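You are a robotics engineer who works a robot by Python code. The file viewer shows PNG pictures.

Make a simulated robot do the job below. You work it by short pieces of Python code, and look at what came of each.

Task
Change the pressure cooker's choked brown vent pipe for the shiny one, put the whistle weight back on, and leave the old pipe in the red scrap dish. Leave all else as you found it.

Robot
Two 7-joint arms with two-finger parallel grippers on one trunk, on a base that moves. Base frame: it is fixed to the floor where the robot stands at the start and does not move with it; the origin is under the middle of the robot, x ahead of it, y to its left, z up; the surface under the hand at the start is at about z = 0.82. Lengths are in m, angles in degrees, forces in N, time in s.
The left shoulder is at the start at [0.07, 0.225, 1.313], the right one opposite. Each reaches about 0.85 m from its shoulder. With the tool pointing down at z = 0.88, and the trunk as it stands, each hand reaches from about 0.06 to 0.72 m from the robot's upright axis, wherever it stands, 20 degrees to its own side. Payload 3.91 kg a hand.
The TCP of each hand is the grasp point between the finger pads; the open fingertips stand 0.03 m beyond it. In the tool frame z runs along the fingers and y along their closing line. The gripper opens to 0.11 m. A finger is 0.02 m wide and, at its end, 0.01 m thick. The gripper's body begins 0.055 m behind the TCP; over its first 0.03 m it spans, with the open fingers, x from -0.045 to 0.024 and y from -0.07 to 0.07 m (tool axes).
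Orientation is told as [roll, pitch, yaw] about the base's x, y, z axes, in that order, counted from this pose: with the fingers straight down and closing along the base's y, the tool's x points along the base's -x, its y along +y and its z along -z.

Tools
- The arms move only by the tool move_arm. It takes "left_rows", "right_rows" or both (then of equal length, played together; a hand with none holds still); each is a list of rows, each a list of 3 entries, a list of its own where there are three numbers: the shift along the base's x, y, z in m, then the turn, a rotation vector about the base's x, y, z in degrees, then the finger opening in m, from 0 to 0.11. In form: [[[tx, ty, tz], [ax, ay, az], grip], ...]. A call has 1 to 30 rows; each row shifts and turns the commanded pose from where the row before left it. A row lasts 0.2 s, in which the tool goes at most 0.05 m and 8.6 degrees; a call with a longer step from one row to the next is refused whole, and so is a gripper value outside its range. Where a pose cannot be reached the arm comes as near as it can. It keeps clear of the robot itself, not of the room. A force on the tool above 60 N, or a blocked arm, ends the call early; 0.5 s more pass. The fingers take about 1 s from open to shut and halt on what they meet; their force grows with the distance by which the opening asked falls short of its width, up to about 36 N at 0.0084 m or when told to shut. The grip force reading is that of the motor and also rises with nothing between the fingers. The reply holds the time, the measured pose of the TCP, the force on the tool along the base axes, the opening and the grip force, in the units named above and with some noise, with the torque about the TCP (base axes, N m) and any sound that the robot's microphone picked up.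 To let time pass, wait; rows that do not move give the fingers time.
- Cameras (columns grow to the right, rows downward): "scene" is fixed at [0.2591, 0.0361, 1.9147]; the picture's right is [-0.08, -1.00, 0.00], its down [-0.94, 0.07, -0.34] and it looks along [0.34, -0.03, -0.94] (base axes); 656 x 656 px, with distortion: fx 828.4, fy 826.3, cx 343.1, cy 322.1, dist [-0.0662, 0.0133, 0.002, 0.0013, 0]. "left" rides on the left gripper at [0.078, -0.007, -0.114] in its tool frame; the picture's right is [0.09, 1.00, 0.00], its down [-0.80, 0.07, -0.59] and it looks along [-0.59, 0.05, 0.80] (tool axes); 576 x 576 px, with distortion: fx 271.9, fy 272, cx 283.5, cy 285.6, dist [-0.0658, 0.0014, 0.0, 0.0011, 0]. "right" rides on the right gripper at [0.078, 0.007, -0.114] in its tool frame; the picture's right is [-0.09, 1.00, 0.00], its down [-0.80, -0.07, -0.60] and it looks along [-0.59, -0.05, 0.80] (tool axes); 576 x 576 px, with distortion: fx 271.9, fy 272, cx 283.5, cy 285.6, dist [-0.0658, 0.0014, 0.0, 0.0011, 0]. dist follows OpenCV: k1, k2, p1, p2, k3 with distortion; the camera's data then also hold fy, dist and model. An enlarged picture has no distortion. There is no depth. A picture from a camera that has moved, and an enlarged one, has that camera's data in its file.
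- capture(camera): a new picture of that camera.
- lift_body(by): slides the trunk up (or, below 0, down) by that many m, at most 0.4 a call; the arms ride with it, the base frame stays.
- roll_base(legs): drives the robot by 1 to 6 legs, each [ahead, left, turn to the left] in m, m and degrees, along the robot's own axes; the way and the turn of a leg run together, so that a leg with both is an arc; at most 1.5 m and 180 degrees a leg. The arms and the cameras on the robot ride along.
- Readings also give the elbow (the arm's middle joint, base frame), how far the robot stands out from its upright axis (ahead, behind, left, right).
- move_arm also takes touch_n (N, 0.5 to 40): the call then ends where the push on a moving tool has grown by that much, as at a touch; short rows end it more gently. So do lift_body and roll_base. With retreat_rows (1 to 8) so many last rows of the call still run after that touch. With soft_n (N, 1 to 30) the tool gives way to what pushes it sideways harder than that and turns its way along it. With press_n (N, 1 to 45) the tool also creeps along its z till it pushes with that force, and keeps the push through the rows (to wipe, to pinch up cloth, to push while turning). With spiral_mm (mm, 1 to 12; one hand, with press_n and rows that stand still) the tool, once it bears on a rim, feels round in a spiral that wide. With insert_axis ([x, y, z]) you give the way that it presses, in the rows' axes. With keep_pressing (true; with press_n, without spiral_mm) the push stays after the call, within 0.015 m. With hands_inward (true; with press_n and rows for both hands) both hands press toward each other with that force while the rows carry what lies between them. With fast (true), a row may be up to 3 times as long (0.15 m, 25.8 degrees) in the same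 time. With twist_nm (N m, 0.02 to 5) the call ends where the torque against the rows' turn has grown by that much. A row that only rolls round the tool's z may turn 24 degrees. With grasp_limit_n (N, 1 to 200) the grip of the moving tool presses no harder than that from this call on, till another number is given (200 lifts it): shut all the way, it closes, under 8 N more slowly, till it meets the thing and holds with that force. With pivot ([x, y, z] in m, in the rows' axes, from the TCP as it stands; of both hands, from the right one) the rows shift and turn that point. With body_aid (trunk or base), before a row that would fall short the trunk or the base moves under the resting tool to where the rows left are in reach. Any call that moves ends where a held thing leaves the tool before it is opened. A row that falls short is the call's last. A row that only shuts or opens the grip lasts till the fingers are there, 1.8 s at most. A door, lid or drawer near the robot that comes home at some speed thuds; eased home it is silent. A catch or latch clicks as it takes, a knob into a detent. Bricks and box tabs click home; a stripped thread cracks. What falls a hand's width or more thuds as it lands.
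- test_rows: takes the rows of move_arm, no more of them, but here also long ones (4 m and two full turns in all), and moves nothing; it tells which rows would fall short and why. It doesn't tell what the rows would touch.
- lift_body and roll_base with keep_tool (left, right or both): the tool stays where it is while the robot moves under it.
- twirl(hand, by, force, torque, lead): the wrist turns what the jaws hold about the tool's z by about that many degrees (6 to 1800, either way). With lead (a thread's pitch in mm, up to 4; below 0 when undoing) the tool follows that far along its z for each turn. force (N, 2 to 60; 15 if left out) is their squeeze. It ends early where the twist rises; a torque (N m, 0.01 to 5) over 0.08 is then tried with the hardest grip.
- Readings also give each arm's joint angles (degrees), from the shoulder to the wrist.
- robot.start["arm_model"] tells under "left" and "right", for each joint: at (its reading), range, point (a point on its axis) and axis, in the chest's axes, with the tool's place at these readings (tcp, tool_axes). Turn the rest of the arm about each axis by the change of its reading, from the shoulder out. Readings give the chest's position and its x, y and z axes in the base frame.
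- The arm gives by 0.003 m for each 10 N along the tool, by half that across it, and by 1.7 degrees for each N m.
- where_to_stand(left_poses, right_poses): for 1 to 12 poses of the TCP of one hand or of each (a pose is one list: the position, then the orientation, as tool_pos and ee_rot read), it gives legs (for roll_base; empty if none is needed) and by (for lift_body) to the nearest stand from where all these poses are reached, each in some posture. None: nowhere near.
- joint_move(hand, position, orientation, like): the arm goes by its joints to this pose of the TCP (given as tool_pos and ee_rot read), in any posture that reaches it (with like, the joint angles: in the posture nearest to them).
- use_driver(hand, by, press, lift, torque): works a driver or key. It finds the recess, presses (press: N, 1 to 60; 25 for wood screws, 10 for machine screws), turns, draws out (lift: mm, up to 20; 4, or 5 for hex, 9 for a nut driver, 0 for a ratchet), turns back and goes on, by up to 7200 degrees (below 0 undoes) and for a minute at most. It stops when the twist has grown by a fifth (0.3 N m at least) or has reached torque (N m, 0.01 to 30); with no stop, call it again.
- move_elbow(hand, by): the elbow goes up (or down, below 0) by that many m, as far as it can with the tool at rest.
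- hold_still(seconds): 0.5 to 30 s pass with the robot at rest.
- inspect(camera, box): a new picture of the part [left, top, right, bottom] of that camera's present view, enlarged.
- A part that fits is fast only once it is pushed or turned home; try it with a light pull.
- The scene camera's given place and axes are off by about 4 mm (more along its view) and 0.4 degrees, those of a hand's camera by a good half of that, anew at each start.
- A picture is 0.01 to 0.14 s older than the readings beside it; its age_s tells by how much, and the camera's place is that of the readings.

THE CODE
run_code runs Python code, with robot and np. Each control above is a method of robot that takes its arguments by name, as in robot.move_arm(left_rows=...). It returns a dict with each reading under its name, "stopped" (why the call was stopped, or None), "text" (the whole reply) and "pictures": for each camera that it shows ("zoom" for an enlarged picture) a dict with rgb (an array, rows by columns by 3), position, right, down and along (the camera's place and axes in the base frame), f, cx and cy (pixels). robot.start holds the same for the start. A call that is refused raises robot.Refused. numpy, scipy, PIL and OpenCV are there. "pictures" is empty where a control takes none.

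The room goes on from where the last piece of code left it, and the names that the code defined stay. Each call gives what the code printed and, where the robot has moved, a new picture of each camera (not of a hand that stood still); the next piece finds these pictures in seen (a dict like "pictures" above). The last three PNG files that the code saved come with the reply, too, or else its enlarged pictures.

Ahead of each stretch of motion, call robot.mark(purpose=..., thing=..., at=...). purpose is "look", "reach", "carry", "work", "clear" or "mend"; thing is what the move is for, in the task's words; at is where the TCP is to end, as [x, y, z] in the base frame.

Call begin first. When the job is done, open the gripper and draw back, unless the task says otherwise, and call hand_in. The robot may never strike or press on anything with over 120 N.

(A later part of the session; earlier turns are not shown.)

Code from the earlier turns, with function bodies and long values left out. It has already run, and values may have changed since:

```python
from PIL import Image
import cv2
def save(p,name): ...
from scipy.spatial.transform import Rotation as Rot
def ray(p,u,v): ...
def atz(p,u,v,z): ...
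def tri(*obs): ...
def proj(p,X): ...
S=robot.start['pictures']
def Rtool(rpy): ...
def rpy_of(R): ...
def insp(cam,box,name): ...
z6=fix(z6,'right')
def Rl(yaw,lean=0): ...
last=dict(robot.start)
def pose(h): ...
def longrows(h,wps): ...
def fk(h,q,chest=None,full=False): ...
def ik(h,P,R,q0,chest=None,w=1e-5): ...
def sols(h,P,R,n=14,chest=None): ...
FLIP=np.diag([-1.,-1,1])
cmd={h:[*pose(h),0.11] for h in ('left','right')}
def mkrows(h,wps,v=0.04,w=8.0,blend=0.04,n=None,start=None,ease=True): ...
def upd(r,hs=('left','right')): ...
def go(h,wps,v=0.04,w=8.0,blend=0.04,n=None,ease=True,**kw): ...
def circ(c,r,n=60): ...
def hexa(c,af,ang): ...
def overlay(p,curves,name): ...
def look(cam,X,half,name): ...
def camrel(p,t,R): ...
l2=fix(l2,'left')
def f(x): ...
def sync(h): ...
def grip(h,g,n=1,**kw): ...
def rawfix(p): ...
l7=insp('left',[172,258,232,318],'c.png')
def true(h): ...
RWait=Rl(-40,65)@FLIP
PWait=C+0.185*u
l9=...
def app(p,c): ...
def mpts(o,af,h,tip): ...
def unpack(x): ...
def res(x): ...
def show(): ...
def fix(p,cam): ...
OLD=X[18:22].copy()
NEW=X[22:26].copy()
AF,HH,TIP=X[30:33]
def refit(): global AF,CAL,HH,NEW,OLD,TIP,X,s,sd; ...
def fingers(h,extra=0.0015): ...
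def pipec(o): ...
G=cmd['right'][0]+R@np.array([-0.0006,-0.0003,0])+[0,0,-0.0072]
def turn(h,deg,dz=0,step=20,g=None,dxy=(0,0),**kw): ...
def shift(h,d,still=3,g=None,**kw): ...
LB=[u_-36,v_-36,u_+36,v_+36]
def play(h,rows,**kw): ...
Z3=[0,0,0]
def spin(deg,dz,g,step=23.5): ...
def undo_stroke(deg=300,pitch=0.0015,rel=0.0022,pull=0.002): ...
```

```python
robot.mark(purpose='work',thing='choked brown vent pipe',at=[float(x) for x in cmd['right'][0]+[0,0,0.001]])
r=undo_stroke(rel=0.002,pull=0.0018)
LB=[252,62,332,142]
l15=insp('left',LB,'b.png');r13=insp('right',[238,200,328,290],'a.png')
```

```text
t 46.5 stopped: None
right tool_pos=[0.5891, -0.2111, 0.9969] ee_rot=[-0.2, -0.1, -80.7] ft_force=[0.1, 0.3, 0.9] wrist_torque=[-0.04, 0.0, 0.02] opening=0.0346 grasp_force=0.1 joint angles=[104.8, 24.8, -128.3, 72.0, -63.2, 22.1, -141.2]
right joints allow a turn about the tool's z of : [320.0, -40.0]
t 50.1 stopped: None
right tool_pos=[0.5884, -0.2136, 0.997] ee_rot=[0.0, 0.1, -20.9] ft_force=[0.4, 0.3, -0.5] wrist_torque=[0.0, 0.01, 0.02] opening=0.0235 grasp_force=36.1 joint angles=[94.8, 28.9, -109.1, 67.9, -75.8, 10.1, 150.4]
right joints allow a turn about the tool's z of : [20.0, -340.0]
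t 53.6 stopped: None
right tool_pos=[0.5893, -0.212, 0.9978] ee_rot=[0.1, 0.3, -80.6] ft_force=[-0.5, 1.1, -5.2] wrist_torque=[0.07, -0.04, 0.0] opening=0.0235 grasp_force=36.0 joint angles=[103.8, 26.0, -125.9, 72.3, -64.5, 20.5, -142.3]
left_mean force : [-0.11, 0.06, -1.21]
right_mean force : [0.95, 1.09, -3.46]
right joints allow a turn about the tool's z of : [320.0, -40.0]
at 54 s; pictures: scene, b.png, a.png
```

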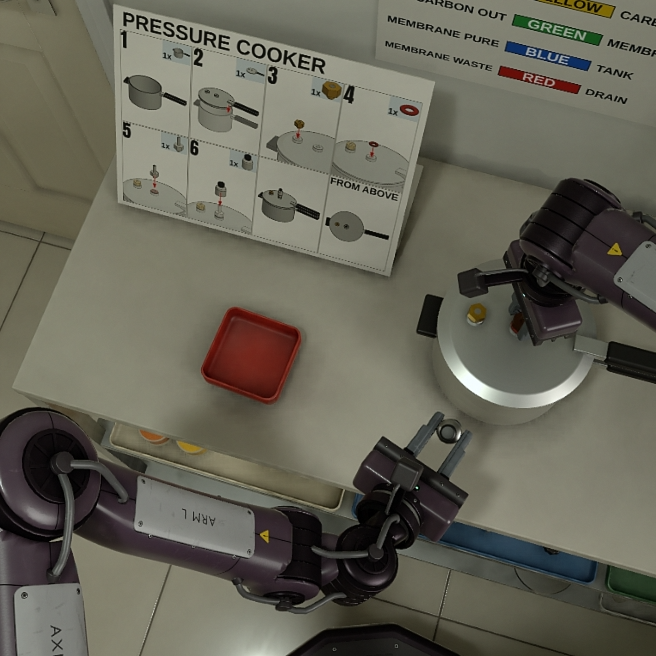

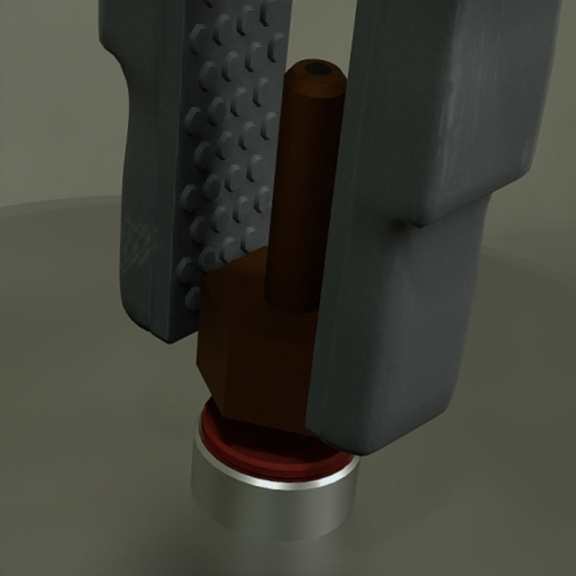

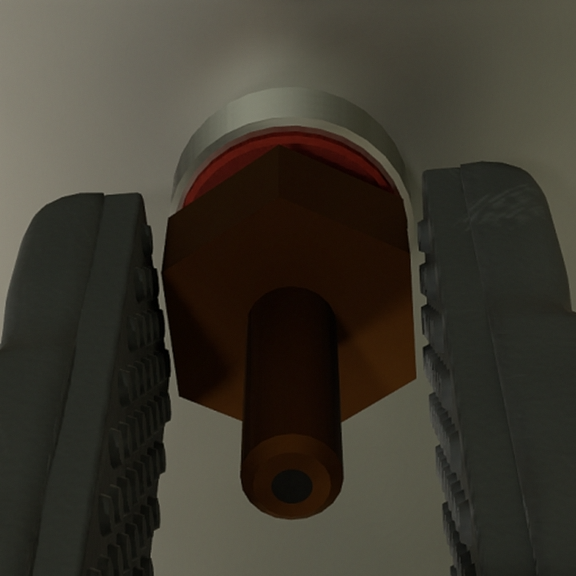

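```python
robot.mark(purpose='work',thing='choked brown vent pipe',at=[float(x) for x in cmd['right'][0]+[0,0,0.001]])
r=undo_stroke(rel=0.0018,pull=0.0018)
l17=insp('left',LB,'b.png');r14=insp('right',[238,200,328,290],'a.png')
```

```text
t 55.2 stopped: None
right tool_pos=[0.5883, -0.2124, 0.9977] ee_rot=[0.0, 0.3, -80.8] ft_force=[-0.8, 0.4, 0.4] wrist_torque=[0.0, -0.01, 0.01] opening=0.0345 grasp_force=0.1 joint angles=[103.7, 25.9, -125.9, 72.2, -64.6, 20.6, -142.2]
right joints allow a turn about the tool's z of : [320.0, -40.0]
t 58.9 stopped: None
right tool_pos=[0.5885, -0.2125, 0.998] ee_rot=[0.0, -0.1, -21.0] ft_force=[0.5, 0.5, 0.6] wrist_torque=[0.0, -0.01, -0.01] opening=0.0236 grasp_force=36.3 joint angles=[95.4, 29.0, -109.8, 68.4, -75.5, 10.5, 151.0]
right joints allow a turn about the tool's z of : [20.0, -340.0]
t 62.6 stopped: None
right tool_pos=[0.59, -0.213, 1.0003] ee_rot=[-0.1, 0.3, -80.8] ft_force=[-0.8, 0.6, -0.9] wrist_torque=[0.05, 0.04, 0.0] opening=0.0236 grasp_force=36.1 joint angles=[105.6, 24.9, -129.0, 72.6, -62.4, 22.8, -140.7]
left_mean force : [-0.21, 0.06, -1.22]
right_mean force : [-0.44, 1.07, -0.14]
right joints allow a turn about the tool's z of : [320.0, -40.0]
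at 63 s; pictures: scene, b.png, a.png
```

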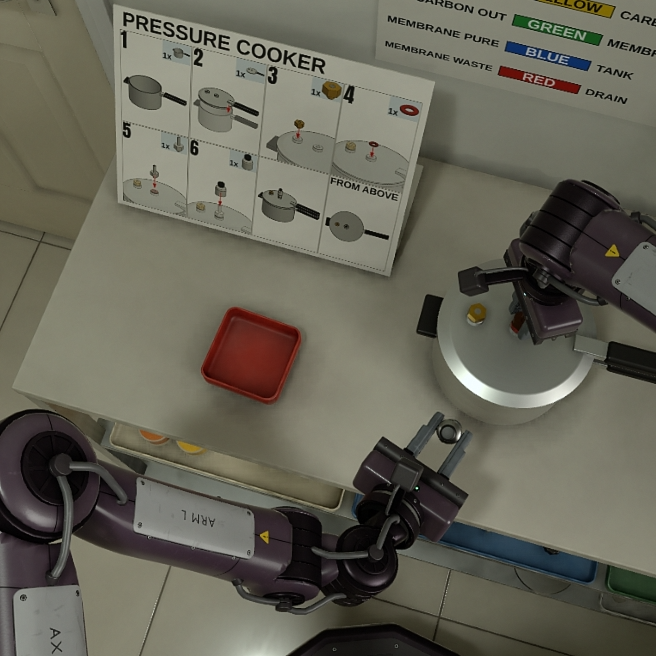

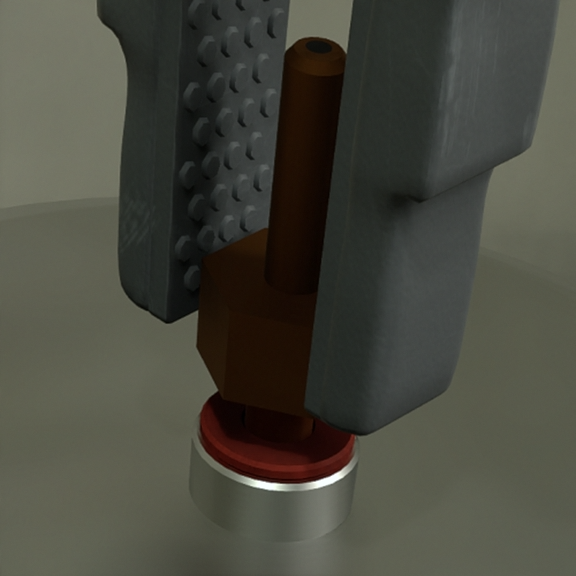

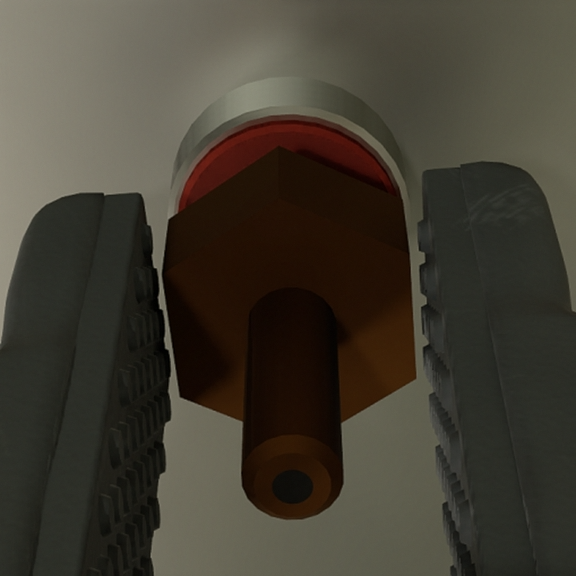

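```python
HOLEcmd=cmd['right'][0].copy();print(HOLEcmd,G,rpy_of(cmd['right'][1]))
robot.mark(purpose='carry',thing='choked brown vent pipe',at=[0.6,0.12,0.865])
r=play('right',[[[0,0,d],Z3,0.0] for d in (0.002,0.003,0.004,0.005,0.005,0.005)],touch_n=6)
l18=insp('left',LB,'b.png');r15=insp('right',[238,185,328,275],'a.png');s5=look('scene',OLD[:3],32,'c.png')
```

```text
[ 0.5893 -0.2131  1.0007] [ 0.5893 -0.2131  0.993 ] [  0.    0.  -80.7]
t 64.3 stopped: None
right tool_pos=[0.5889, -0.2123, 1.0249] ee_rot=[0.0, 0.3, -80.8] ft_force=[-0.2, 0.1, 0.5] wrist_torque=[0.0, -0.02, -0.02] opening=0.0236 grasp_force=36.6 joint angles=[108.4, 25.4, -128.4, 73.8, -64.7, 24.1, -140.9]
right joints allow a turn about the tool's z of : [320.0, -40.0]
at 64 s; pictures: scene, right, b.png, a.png, c.png
```

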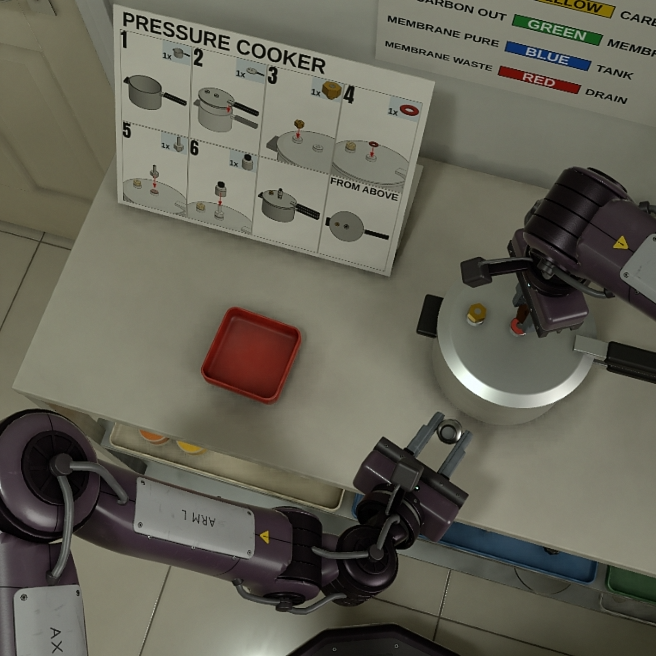

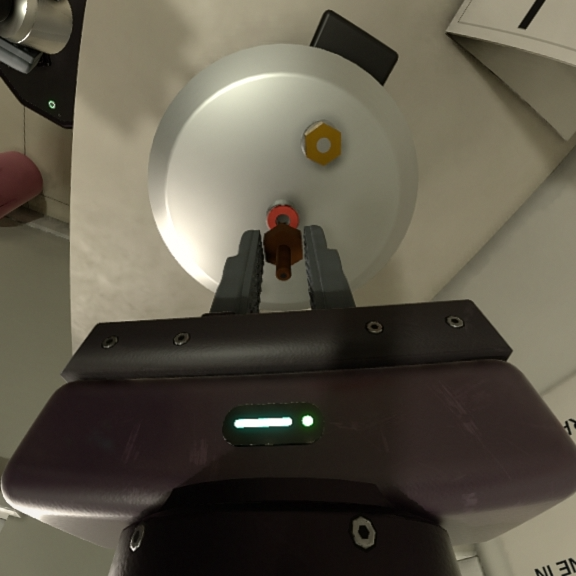

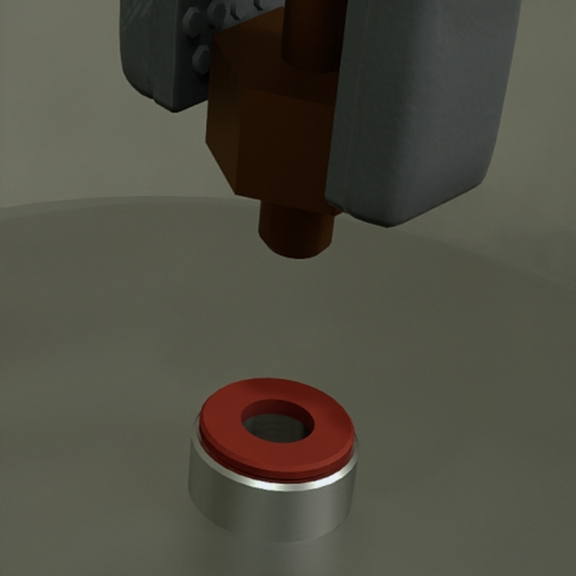

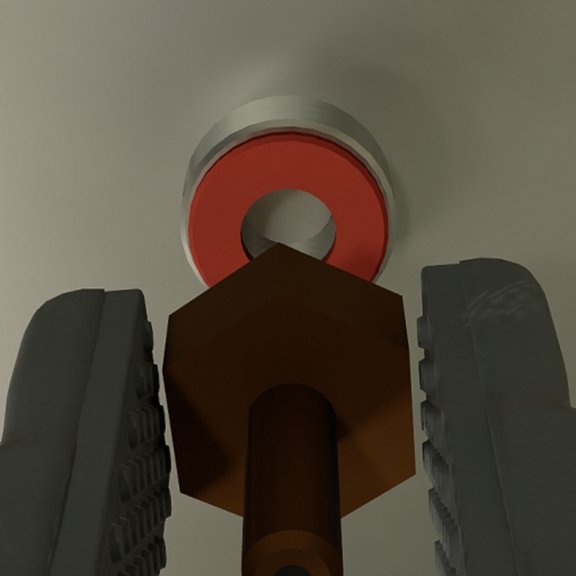

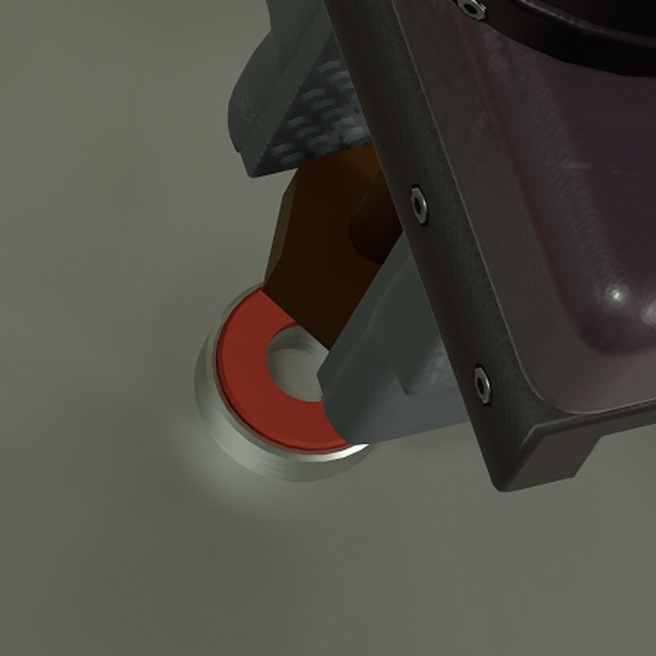

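```python
ld=insp('left',[0,270,130,400],'a.png');sdish=insp('scene',[190,295,310,415],'b.png')
RD=Rl(33,40)@FLIP
D=np.array([0.615,0.131,0.823])
PD=D-0.03*RD[:,2];PD[2]=0.868
RPark=Rl(-10,65)@FLIP;PPark=np.array([0.39,0.30,1.0])
wr=[(cmd['right'][0]+[0,0.02,0.03],None,0.0),([0.585,0.07,1.04],Rl(33,28)@FLIP,0.0),(PD+[0,0,0.07],RD,0.0),(PD,RD,0.0)]
wl=[(PPark,RPark,0.0)]
rr,er=mkrows('right',wr,v=0.035);rl,el=mkrows('left',wl,v=0.045)
print(len(rr),len(rl));rl=rl+[[Z3,Z3,0.0]]*(len(rr)-len(rl))
print(robot.test_rows(left_rows=rl,right_rows=rr)['text'])
```

```text
18 11
every row is in reach
at 64 s; pictures: scene, a.png, b.png
```

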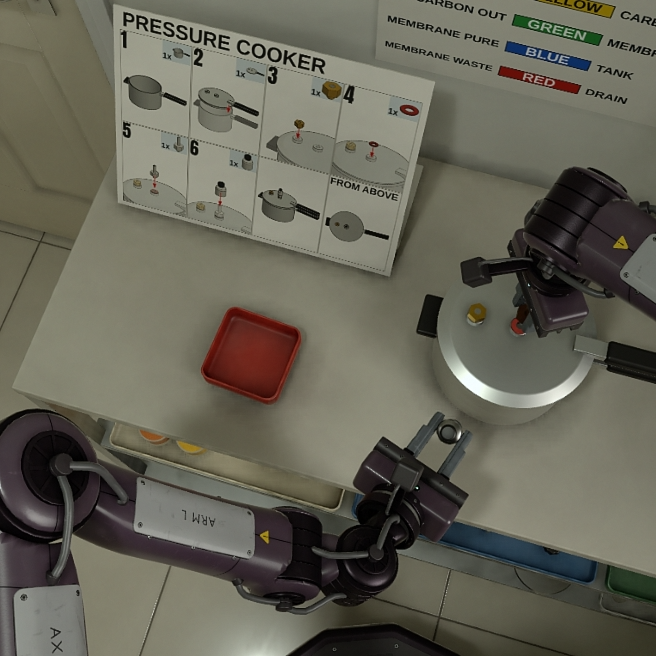

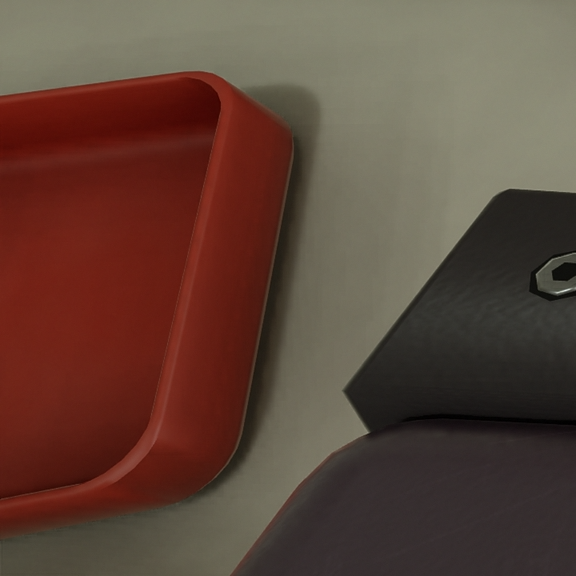

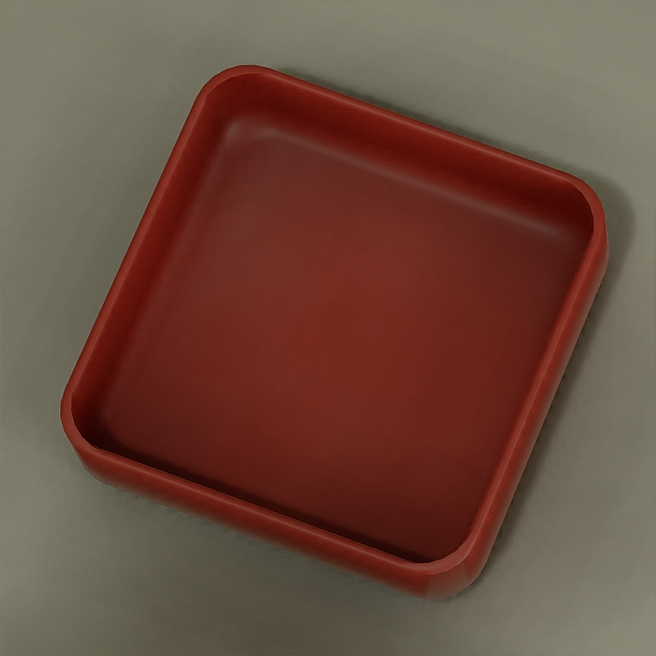

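```python
a,e=tri((sdish,597,188),(ld,218,78));b,e2=tri((sdish,455,566),(ld,135,462));print(a,e,b,e2)
zr=(a[2]+b[2])/2
print(np.mean([atz(sdish,*q,zr) for q in [(597,188),(455,566),(66,432),(225,70)]],0))
o,d=ray(ld,288,128);k=np.linalg.norm(a[:2]-o[:2])/np.linalg.norm(d[:2]);print('foot',o+k*d)
def both(rl,el,rr,er,**kw):
    n=max(len(rl),len(rr))
    rl=rl+[[Z3,Z3,rl[-1][2]]]*(n-len(rl));rr=rr+[[Z3,Z3,rr[-1][2]]]*(n-len(rr))
    r=upd(robot.move_arm(left_rows=rl,right_rows=rr,**kw))
    for h,e in (('left',el),('right',er)): cmd[h]=e if not r['stopped'] else [*pose(h),e[2]]
    return r
if 0.835<zr<0.862:
    robot.mark(purpose='carry',thing='choked brown vent pipe',at=[float(PD[0]),float(PD[1]),0.857])
    both(rl,el,rr,er)
    rd=insp('right',[160,130,410,330],'a.png')
```

```text
[0.6467 0.0617 0.8486] [0.0006, 0.0006] [0.5511 0.1021 0.8515] [0.0001, 0.0001]
[0.6195 0.1281 0.85  ]
foot [0.6462 0.063  0.8188]
t 68.9 stopped: None
left tool_pos=[0.3879, 0.3015, 0.9997] ee_rot=[1.1, 64.9, 171.2] ft_force=[0.1, -0.2, -1.2] wrist_torque=[0.03, 0.07, 0.0] opening=0.0275 grasp_force=28.6 joint angles=[59.2, 95.5, -127.1, 133.6, 43.8, -18.1, -122.9]
right tool_pos=[0.5985, 0.1187, 0.8672] ee_rot=[0.0, 39.8, -146.8] ft_force=[-0.3, -0.1, -0.5] wrist_torque=[-0.03, 0.0, 0.01] opening=0.0236 grasp_force=35.9 joint angles=[72.9, -0.3, -115.5, 60.0, -23.3, -21.3, -67.7]
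left joints allow a turn about the tool's z of : [50.0, -290.0]
right joints allow a turn about the tool's z of : [200.0, -130.0]
at 69 s; pictures: scene, right, left, a.png
```

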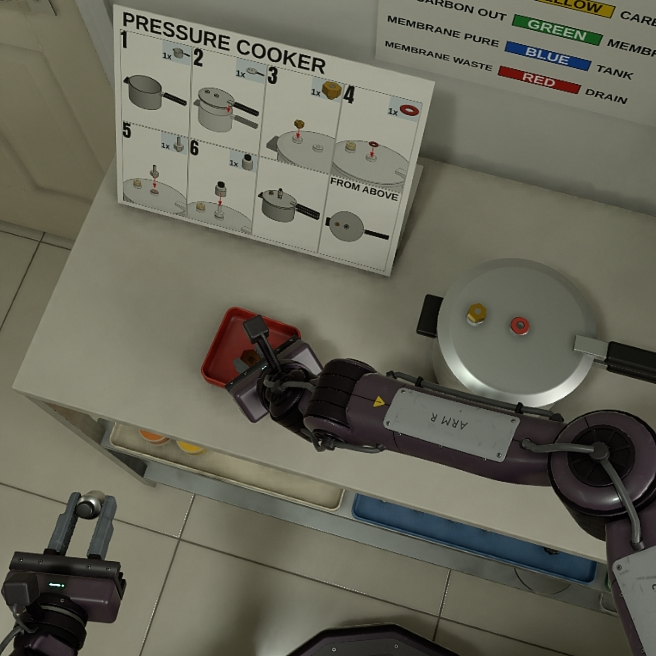

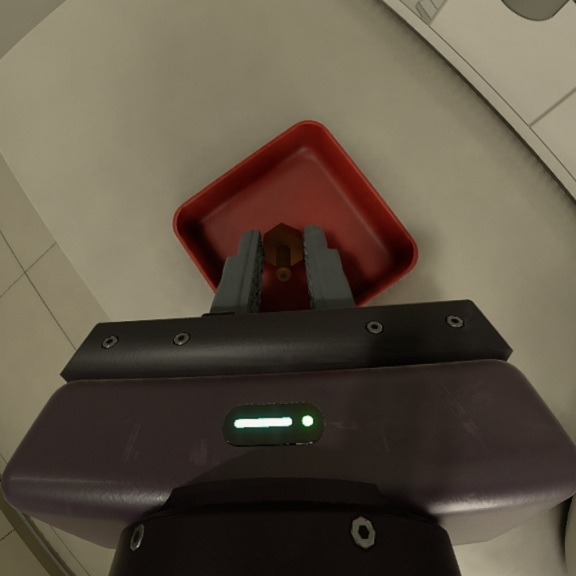

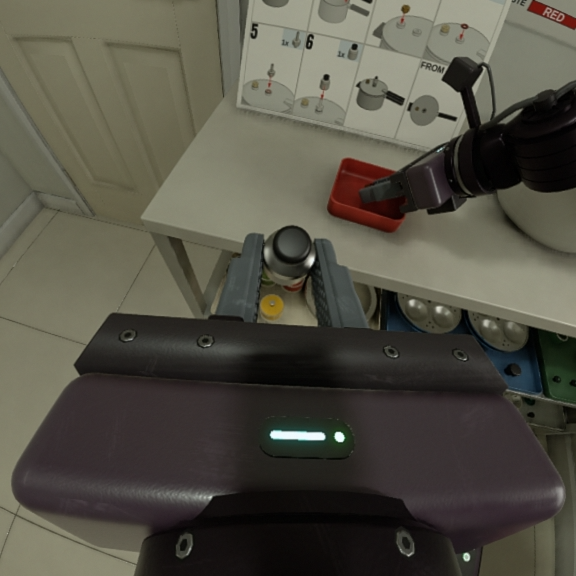

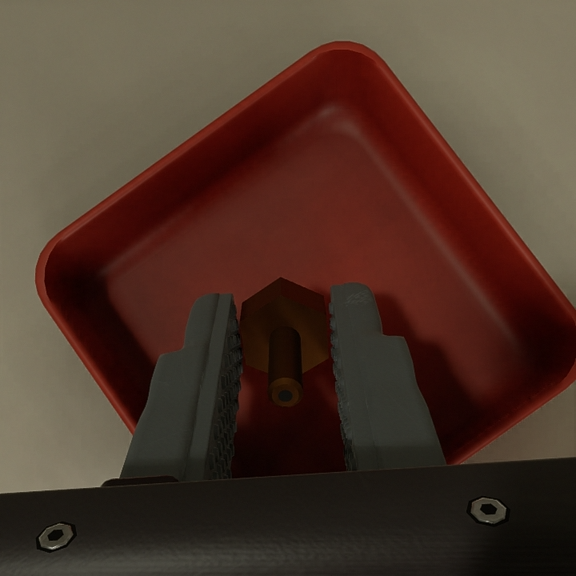

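```python
r=play('right',[[[0,0,-0.003],Z3,0.0]]*2+[[[0,0,-0.0015],Z3,0.0]]*7,touch_n=2.0)
print(r['text'][:300])
if last['right_tool_pos'][2]<0.861:
    robot.mark(purpose='clear',thing='choked brown vent pipe',at=[float(x) for x in cmd['right'][0]])
    grip('right',0.04)
rd=insp('right',[160,130,410,330],'a.png')
def full(p):
    q=dict(p);q.update(f=271.9,fy=272.,cx=283.5,cy=285.6,dist=np.array([-0.0658,0.0014,0,0.0011,0]));return q
# white tube, seen from the start (right) and from the waiting place (left)
for uv in [(60,224),(120,227),(200,268),(228,305)]:
    print(uv)
    for z in (0.825,0.86,0.9,0.95):
        P=atz(full(z6),*uv,z);print('  ',P,np.round(proj(full(l9),P)[0]),np.round(proj(full(l2),P)[0]))
```

```text
t 70.7 stopped: stopped in row 6 (right hand): the force on the tool changed by as much as was asked; the commanded pose now lies on the row's line, as far along as the tool got
right tool_pos=[0.5991, 0.1203, 0.8591] ee_rot=[0.0, 39.8, -146.8] ft_force=[-0.3, -0.9, 0.3] wrist_torque=[0.0, -0.03, -0.02] opening=0.0236 grasp_force=35.7 joint angles=[71.9, -1.2, -116.0, 58.0, -22.4, -20.7, -68.3]
right joints allow a turn about the tool's z of : [200.0, -130.0]
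stopped in row 6 (right hand) : the force on the tool changed by as much as was asked; the commanded pose now lies on the row's line, as far along as the tool got
t: 70.7
left_tool_pos: [0.3878, 0.3014, 0.9996]
left_ee_rot: [1.1, 64.9, 171.2]
left_ft_force: [0.0, -0.1, -1.0]
left_wrist_torque: [0.0, 0.02, 0.03]
left_opening: 0.0275
left_grasp_force: 27.9
left_joint angles: [59.3, 95.4, -127.1, 133.6, 43.7, -18.1, -122.8]
left_elbow: [0.0531, 0.5241, 1.3119]
r
t 71.2 stopped: None
right tool_pos=[0.5993, 0.1204, 0.859] ee_rot=[0.1, 39.7, -146.8] ft_force=[0.3, -0.3, 0.1] wrist_torque=[0.03, -0.01, 0.0] opening=0.0404 grasp_force=0.1 joint angles=[71.9, -1.3, -115.9, 57.9, -22.5, -20.6, -68.2]
left_mean force : [-0.07, 0.02, -0.85]
right_mean force : [-0.09, -0.02, 0.13]
right joints allow a turn about the tool's z of : [200.0, -130.0]
(60, 224)
   [ 0.5595 -0.8019  0.825 ] [498. 119.] [554.  98.]
   [ 0.5476 -0.7686  0.86  ] [507. 110.] [567.  95.]
   [ 0.5341 -0.7305  0.9   ] [520.  98.] [584.  93.]
   [ 0.5172 -0.6829  0.95  ] [538.  80.] [611.  89.]
(120, 227)
   [ 0.5779 -0.6916  0.825 ] [467. 126.] [513. 114.]
   [ 0.5646 -0.6672  0.86  ] [478. 116.] [528. 111.]
   [ 0.5493 -0.6393  0.9   ] [492. 103.] [548. 107.]
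   [ 0.5303 -0.6044  0.95  ] [513.  83.] [579. 102.]
(200, 268)
   [ 0.6749 -0.5716  0.825 ] [397. 116.] [429. 100.]
   [ 0.6538 -0.5569  0.86  ] [408. 105.] [445.  96.]
   [ 0.6296 -0.54    0.9   ] [424.  91.] [466.  91.]
   [ 0.5994 -0.5189  0.95  ] [449.  69.] [502.  84.]
(228, 305)
   [ 0.7704 -0.5374  0.825 ] [351.  97.] [376.  67.]
   [ 0.7415 -0.5254  0.86  ] [363.  86.] [391.  63.]
   [ 0.7086 -0.5117  0.9   ] [379.  73.] [412.  57.]
   [ 0.6674 -0.4946  0.95  ] [403.  51.] [447.  48.]
at 71 s; pictures: scene, right, a.png
```

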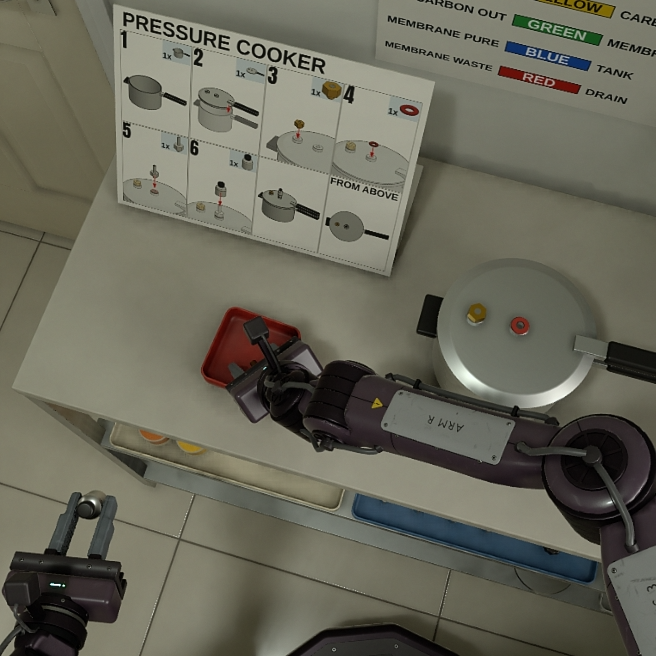

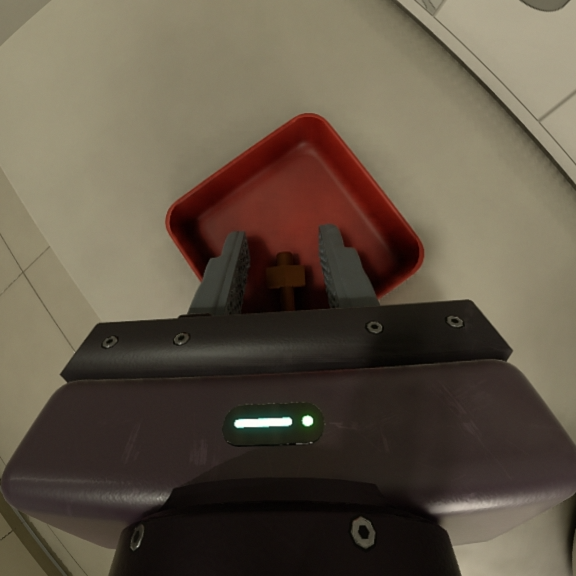

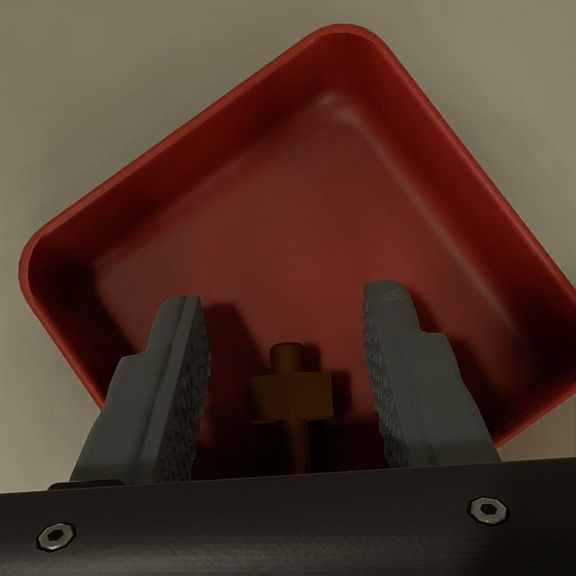

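```python
for nm,uvs in (('red',[(95,256),(99,262),(33,338),(72,338)]),('blue',[(80,245),(110,249),(130,275)]),('green',[(80,237),(120,242),(145,262)]),('yellow',[(80,231),(130,234),(190,275)])):
  for uv in uvs:
    print(nm,uv)
    for z in (0.87,0.9,0.93,0.96,0.99,1.02,1.05):
        P=atz(full(z6),*uv,z);print('  ',P,np.round(proj(full(l9),P)[0]),np.round(proj(full(l2),P)[0]),np.round(proj(full(l7),P)[0]))
im=S['right']['rgb'][200:440,0:260];Image.fromarray(cv2.resize(im,None,fx=3,fy=3,interpolation=cv2.INTER_CUBIC)).save('a.png')
im=S['left']['rgb'][180:480,0:200];Image.fromarray(cv2.resize(im,None,fx=3,fy=3,interpolation=cv2.INTER_CUBIC)).save('b.png')
```

```text
red (95, 256)
   [ 0.6068 -0.7281  0.87  ] [477.  94.] [536.  72.] [558.  72.]
   [ 0.5919 -0.7019  0.9   ] [487.  85.] [550.  70.] [575.  70.]
   [ 0.5769 -0.6757  0.93  ] [499.  75.] [566.  67.] [594.  68.]
   [ 0.5619 -0.6496  0.96  ] [512.  63.] [585.  65.] [616.  67.]
   [ 0.547  -0.6234  0.99  ] [526.  49.] [606.  62.] [641.  67.]
   [ 0.532  -0.5972  1.02  ] [544.  33.] [631.  61.] [664.  71.]
   [ 0.517  -0.5711  1.05  ] [563.  16.] [655.  63.] [676.  84.]
red (99, 262)
   [ 0.619  -0.7267  0.87  ] [472.  91.] [530.  67.] [552.  66.]
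   [ 0.6031 -0.7006  0.9   ] [482.  82.] [544.  64.] [569.  64.]
   [ 0.5872 -0.6746  0.93  ] [493.  72.] [560.  62.] [588.  62.]
   [ 0.5713 -0.6485  0.96  ] [506.  60.] [579.  59.] [611.  61.]
   [ 0.5554 -0.6224  0.99  ] [521.  46.] [601.  57.] [635.  61.]
   [ 0.5395 -0.5964  1.02  ] [538.  31.] [626.  56.] [660.  64.]
   [ 0.5236 -0.5703  1.05  ] [558.  13.] [651.  57.] [673.  77.]
red (33, 338)
   [ 0.793 -0.988  0.87 ] [464.  42.] [532. -31.] [547. -36.]
   [ 0.7637 -0.9418  0.9   ] [471.  36.] [542. -32.] [558. -36.]
   [ 0.7344 -0.8956  0.93  ] [480.  29.] [553. -32.] [570. -35.]
   [ 0.7051 -0.8494  0.96  ] [489.  20.] [565. -31.] [583. -32.]
   [ 0.6757 -0.8032  0.99  ] [501.  11.] [580. -29.] [596. -26.]
   [ 0.6464 -0.757   1.02  ] [514.  -0.] [594. -25.] [607. -14.]
   [ 0.6171 -0.7107  1.05  ] [530. -13.] [608. -15.] [606.  11.]
red (72, 338)
   [ 0.7982 -0.8884  0.87  ] [443.  45.] [505. -26.] [522. -33.]
   [ 0.7685 -0.8499  0.9   ] [451.  38.] [517. -28.] [535. -34.]
   [ 0.7388 -0.8114  0.93  ] [460.  30.] [530. -29.] [549. -35.]
   [ 0.7091 -0.7728  0.96  ] [471.  21.] [545. -29.] [566. -34.]
   [ 0.6793 -0.7343  0.99  ] [484.  11.] [562. -29.] [584. -31.]
   [ 0.6496 -0.6958  1.02  ] [499.  -1.] [581. -27.] [601. -22.]
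   [ 0.6199 -0.6572  1.05  ] [516. -15.] [601. -20.] [610.  -1.]
blue (80, 245)
   [ 0.5839 -0.7443  0.87  ] [490.  98.] [550.  79.] [573.  81.]
   [ 0.5707 -0.7169  0.9   ] [500.  89.] [564.  77.] [589.  79.]
   [ 0.5575 -0.6894  0.93  ] [511.  79.] [580.  75.] [608.  77.]
   [ 0.5443 -0.662   0.96  ] [524.  67.] [598.  73.] [629.  76.]
   [ 0.5311 -0.6346  0.99  ] [538.  53.] [619.  71.] [652.  77.]
   [ 0.5179 -0.6072  1.02  ] [555.  38.] [641.  70.] [673.  82.]
   [ 0.5047 -0.5798  1.05  ] [573.  21.] [664.  72.] [680.  96.]
blue (110, 249)
   [ 0.5967 -0.6948  0.87  ] [474. 100.] [529.  84.] [551.  85.]
   [ 0.5825 -0.6712  0.9   ] [484.  90.] [544.  81.] [569.  83.]
   [ 0.5683 -0.6476  0.93  ] [496.  79.] [561.  79.] [589.  81.]
   [ 0.5541 -0.624   0.96  ] [509.  67.] [580.  76.] [613.  79.]
   [ 0.54   -0.6004  0.99  ] [525.  53.] [603.  73.] [640.  78.]
   [ 0.5258 -0.5768  1.02  ] [543.  36.] [629.  71.] [666.  81.]
   [ 0.5116 -0.5532  1.05  ] [563.  18.] [656.  72.] [682.  92.]
blue (130, 275)
   [ 0.6503 -0.6821  0.87  ] [449.  88.] [501.  62.] [521.  60.]
   [ 0.632  -0.6595  0.9   ] [459.  78.] [516.  59.] [539.  57.]
   [ 0.6137 -0.6368  0.93  ] [471.  68.] [533.  56.] [560.  54.]
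   [ 0.5954 -0.6142  0.96  ] [485.  55.] [554.  53.] [585.  52.]
   [ 0.577  -0.5916  0.99  ] [500.  41.] [577.  49.] [613.  50.]
   [ 0.5587 -0.569   1.02  ] [519.  25.] [605.  47.] [643.  52.]
   [ 0.5404 -0.5463  1.05  ] [540.   7.] [635.  47.] [666.  62.]
green (80, 237)
   [ 0.57   -0.7365  0.87  ] [495. 103.] [554.  87.] [577.  90.]
   [ 0.5578 -0.7097  0.9   ] [504.  93.] [568.  85.] [593.  88.]
   [ 0.5457 -0.6829  0.93  ] [516.  83.] [584.  83.] [612.  86.]
   [ 0.5336 -0.6561  0.96  ] [528.  71.] [602.  81.] [634.  85.]
   [ 0.5215 -0.6292  0.99  ] [543.  57.] [623.  79.] [657.  86.]
   [ 0.5093 -0.6024  1.02  ] [559.  41.] [646.  78.] [677.  91.]
   [ 0.4972 -0.5756  1.05  ] [578.  24.] [668.  80.] [684. 104.]
green (120, 242)
   [ 0.5861 -0.6717  0.87  ] [473. 105.] [526.  95.] [548.  97.]
   [ 0.5727 -0.6499  0.9   ] [483.  95.] [541.  92.] [566.  94.]
   [ 0.5593 -0.6281  0.93  ] [496.  84.] [558.  89.] [588.  92.]
   [ 0.546  -0.6063  0.96  ] [509.  71.] [579.  86.] [612.  90.]
   [ 0.5326 -0.5844  0.99  ] [525.  56.] [602.  82.] [640.  89.]
   [ 0.5192 -0.5626  1.02  ] [544.  39.] [629.  80.] [668.  91.]
   [ 0.5059 -0.5408  1.05  ] [564.  20.] [658.  80.] [686. 101.]
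green (145, 262)
   [ 0.627  -0.6442  0.87  ] [448.  97.] [497.  81.] [518.  81.]
   [ 0.6105 -0.6245  0.9   ] [459.  87.] [513.  78.] [537.  78.]
   [ 0.594  -0.6048  0.93  ] [472.  76.] [531.  75.] [559.  75.]
   [ 0.5775 -0.5851  0.96  ] [486.  63.] [552.  71.] [585.  72.]
   [ 0.5609 -0.5654  0.99  ] [503.  48.] [578.  67.] [615.  70.]
   [ 0.5444 -0.5457  1.02  ] [522.  31.] [607.  64.] [648.  70.]
   [ 0.5279 -0.526   1.05  ] [544.  11.] [639.  63.] [675.  79.]
yellow (80, 231)
   [ 0.5598 -0.7309  0.87  ] [498. 106.] [556.  94.] [580.  96.]
   [ 0.5485 -0.7045  0.9   ] [508.  96.] [570.  91.] [596.  95.]
   [ 0.5371 -0.6781  0.93  ] [519.  86.] [586.  89.] [616.  93.]
   [ 0.5258 -0.6517  0.96  ] [532.  74.] [605.  86.] [637.  92.]
   [ 0.5145 -0.6254  0.99  ] [546.  60.] [626.  84.] [660.  93.]
   [ 0.5031 -0.599   1.02  ] [563.  44.] [649.  83.] [681.  97.]
   [ 0.4918 -0.5726  1.05  ] [581.  26.] [671.  85.] [687. 110.]
yellow (130, 234)
   [ 0.5741 -0.6489  0.87  ] [472. 111.] [523. 106.] [545. 109.]
   [ 0.5617 -0.6288  0.9   ] [483. 101.] [538. 103.] [564. 107.]
   [ 0.5492 -0.6087  0.93  ] [496.  89.] [556. 100.] [586. 104.]
   [ 0.5368 -0.5887  0.96  ] [510.  76.] [577.  97.] [612. 102.]
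   [ 0.5243 -0.5686  0.99  ] [527.  60.] [602.  93.] [641. 101.]
   [ 0.5119 -0.5485  1.02  ] [545.  43.] [630.  90.] [671. 102.]
   [ 0.4995 -0.5285  1.05  ] [567.  23.] [660.  90.] [691. 111.]
yellow (190, 275)
   [ 0.6602 -0.5741  0.87  ] [414.  96.] [454.  83.] [471.  82.]
   [ 0.6411 -0.5598  0.9   ] [425.  86.] [470.  79.] [491.  78.]
   [ 0.6221 -0.5455  0.93  ] [439.  73.] [489.  75.] [514.  74.]
   [ 0.603  -0.5312  0.96  ] [455.  60.] [512.  70.] [543.  69.]
   [ 0.5839 -0.5169  0.99  ] [473.  44.] [540.  65.] [578.  65.]
   [ 0.5648 -0.5026  1.02  ] [494.  25.] [574.  60.] [618.  62.]
   [ 0.5457 -0.4883  1.05  ] [519.   4.] [612.  56.] [659.  65.]
at 71 s; pictures: a.png, b.png
```

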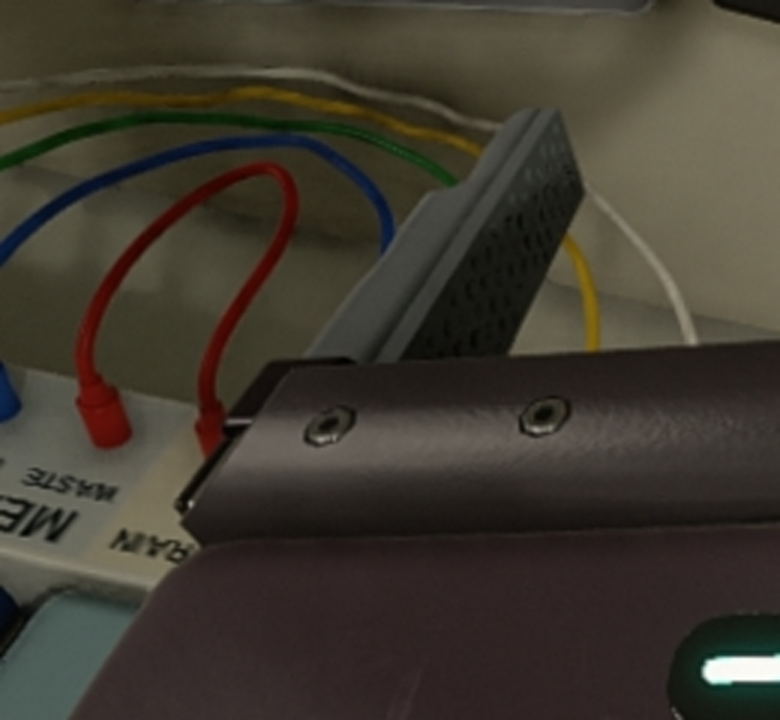

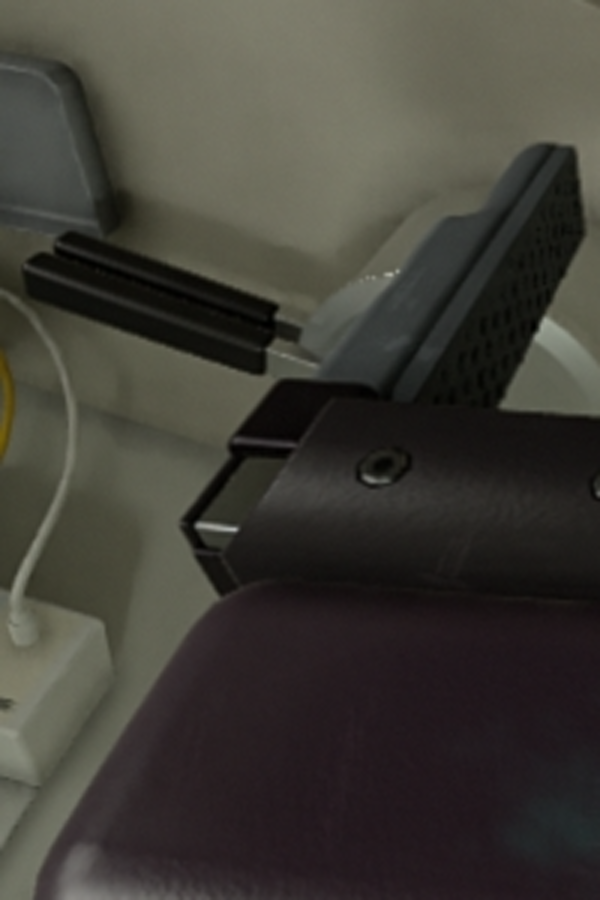

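```python
cmd['right'][1]=RD
print(cmd['right'][0],true('right')[0])
NG=np.array([NEW[0],NEW[1],NEW[2]-0.001-HH+0.0025+0.03]);print(NG)
RN=Rl(-8.3)
p0=cmd['right'][0]
Rm=Rl(33,20)@Rot.from_euler('z',-135,degrees=True).as_matrix()
print(rpy_of(Rm))
wr=[(p0+[-0.01,-0.007,0.06],RD,0.04),([0.56,0.06,1.05],Rm,0.04),([0.52,-0.22,1.07],Rl(80),0.04),([0.48,-0.58,1.05],RN,0.04),(NG+[0,0,0.075],RN,0.04),(NG+[0,0,0.05],RN,0.04)]
rr,er=mkrows('right',wr,v=0.045,w=8.5,blend=0.05);print(len(rr))
print(robot.test_rows(right_rows=longrows('right',[(a,b) for a,b,c in wr]+[(NG,RN)]))['text'])
```

```text
[0.5991 0.1203 0.8591] [0.5981 0.1211 0.8605]
[ 0.4877 -0.6082  0.8707]
[-14.4328  13.9954 166.2192]
33
every row is in reach
at 71 s; pictures: scene
```

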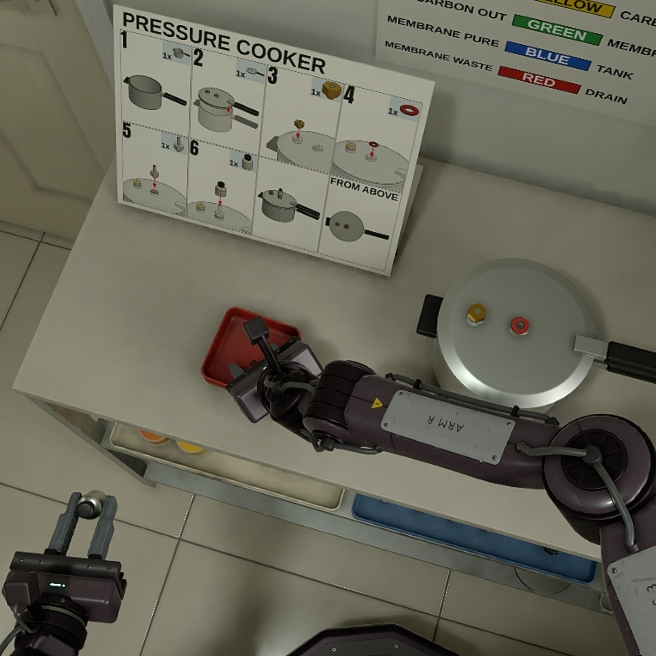

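```python
wr=[(p0+[-0.004,-0.003,0.045],RD,0.04),([0.56,0.06,1.05],Rm,0.04),([0.52,-0.22,1.065],Rl(80),0.04),([0.48,-0.58,1.05],Rl(12),0.04),(NG+[0,0,0.07],RN,0.038),(NG+[0,0,0.05],RN,0.038)]
rr,er=mkrows('right',wr,v=0.048,w=8.55,blend=0.05);print(len(rr))
rl,el=mkrows('left',[(PWait,RWait,0.0)],v=0.045)
rl=[[Z3,Z3,0.0]]*(len(rr)-len(rl))+rl
print(np.round(p0+np.cumsum([a for a,b,c in rr],0),3))
t=robot.test_rows(left_rows=rl,right_rows=rr)['text'];print(t)
if t.startswith('every'):
    robot.mark(purpose='reach',thing='shiny vent pipe',at=[float(x) for x in NG])
    both(rl,el,rr,er)
    print(true('right')[0],last['chest position'])
    r16=look('right',NEW[:3]+[0,0,0.01],40,'a.png');l19=look('left',NEW[:3]+[0,0,0.02],32,'b.png')
    overlay(r16,pipec(NEW)+fingers('right'),'c.png')
```

```text
30
[[ 0.598  0.119  0.876]
 [ 0.594  0.115  0.907]
 [ 0.588  0.106  0.933]
 [ 0.582  0.096  0.958]
 [ 0.576  0.086  0.983]
 [ 0.57   0.076  1.009]
 [ 0.564  0.066  1.033]
 [ 0.559  0.049  1.048]
 [ 0.555  0.024  1.052]
 [ 0.551 -0.002  1.053]
 [ 0.547 -0.029  1.055]
 [ 0.544 -0.055  1.056]
 [ 0.54  -0.081  1.058]
 [ 0.536 -0.108  1.059]
 [ 0.532 -0.134  1.06 ]
 [ 0.528 -0.161  1.062]
 [ 0.525 -0.187  1.063]
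 [ 0.521 -0.216  1.064]
 [ 0.516 -0.254  1.064]
 [ 0.511 -0.298  1.062]
 [ 0.506 -0.343  1.06 ]
 [ 0.501 -0.388  1.058]
 [ 0.496 -0.433  1.056]
 [ 0.491 -0.478  1.054]
 [ 0.486 -0.523  1.052]
 [ 0.483 -0.563  1.044]
 [ 0.483 -0.588  1.016]
 [ 0.486 -0.6    0.972]
 [ 0.488 -0.608  0.937]
 [ 0.488 -0.608  0.921]]
every row is in reach
t 78.6 stopped: None
left tool_pos=[0.4467, -0.0933, 0.9842] ee_rot=[0.7, 64.9, 141.1] ft_force=[0.0, -0.4, -1.7] wrist_torque=[-0.02, 0.02, 0.02] opening=0.0275 grasp_force=28.0 joint angles=[57.0, 30.0, -108.0, 111.8, 25.5, -44.8, -120.9]
right tool_pos=[0.4878, -0.6085, 0.9207] ee_rot=[0.0, -0.2, -8.2] ft_force=[-0.9, -0.4, 0.4] wrist_torque=[0.03, -0.01, 0.02] opening=0.0373 grasp_force=0.1 joint angles=[86.4, 57.0, -123.4, 42.2, -61.8, 24.6, 90.3]
left joints allow a turn about the tool's z of : [100.0, -280.0]
right joints allow a turn about the tool's z of : [100.0, -270.0]
[ 0.488  -0.6082  0.9215] [0.0045, -0.0021, 1.3153]
at 79 s; pictures: scene, right, left, a.png, b.png, c.png
```

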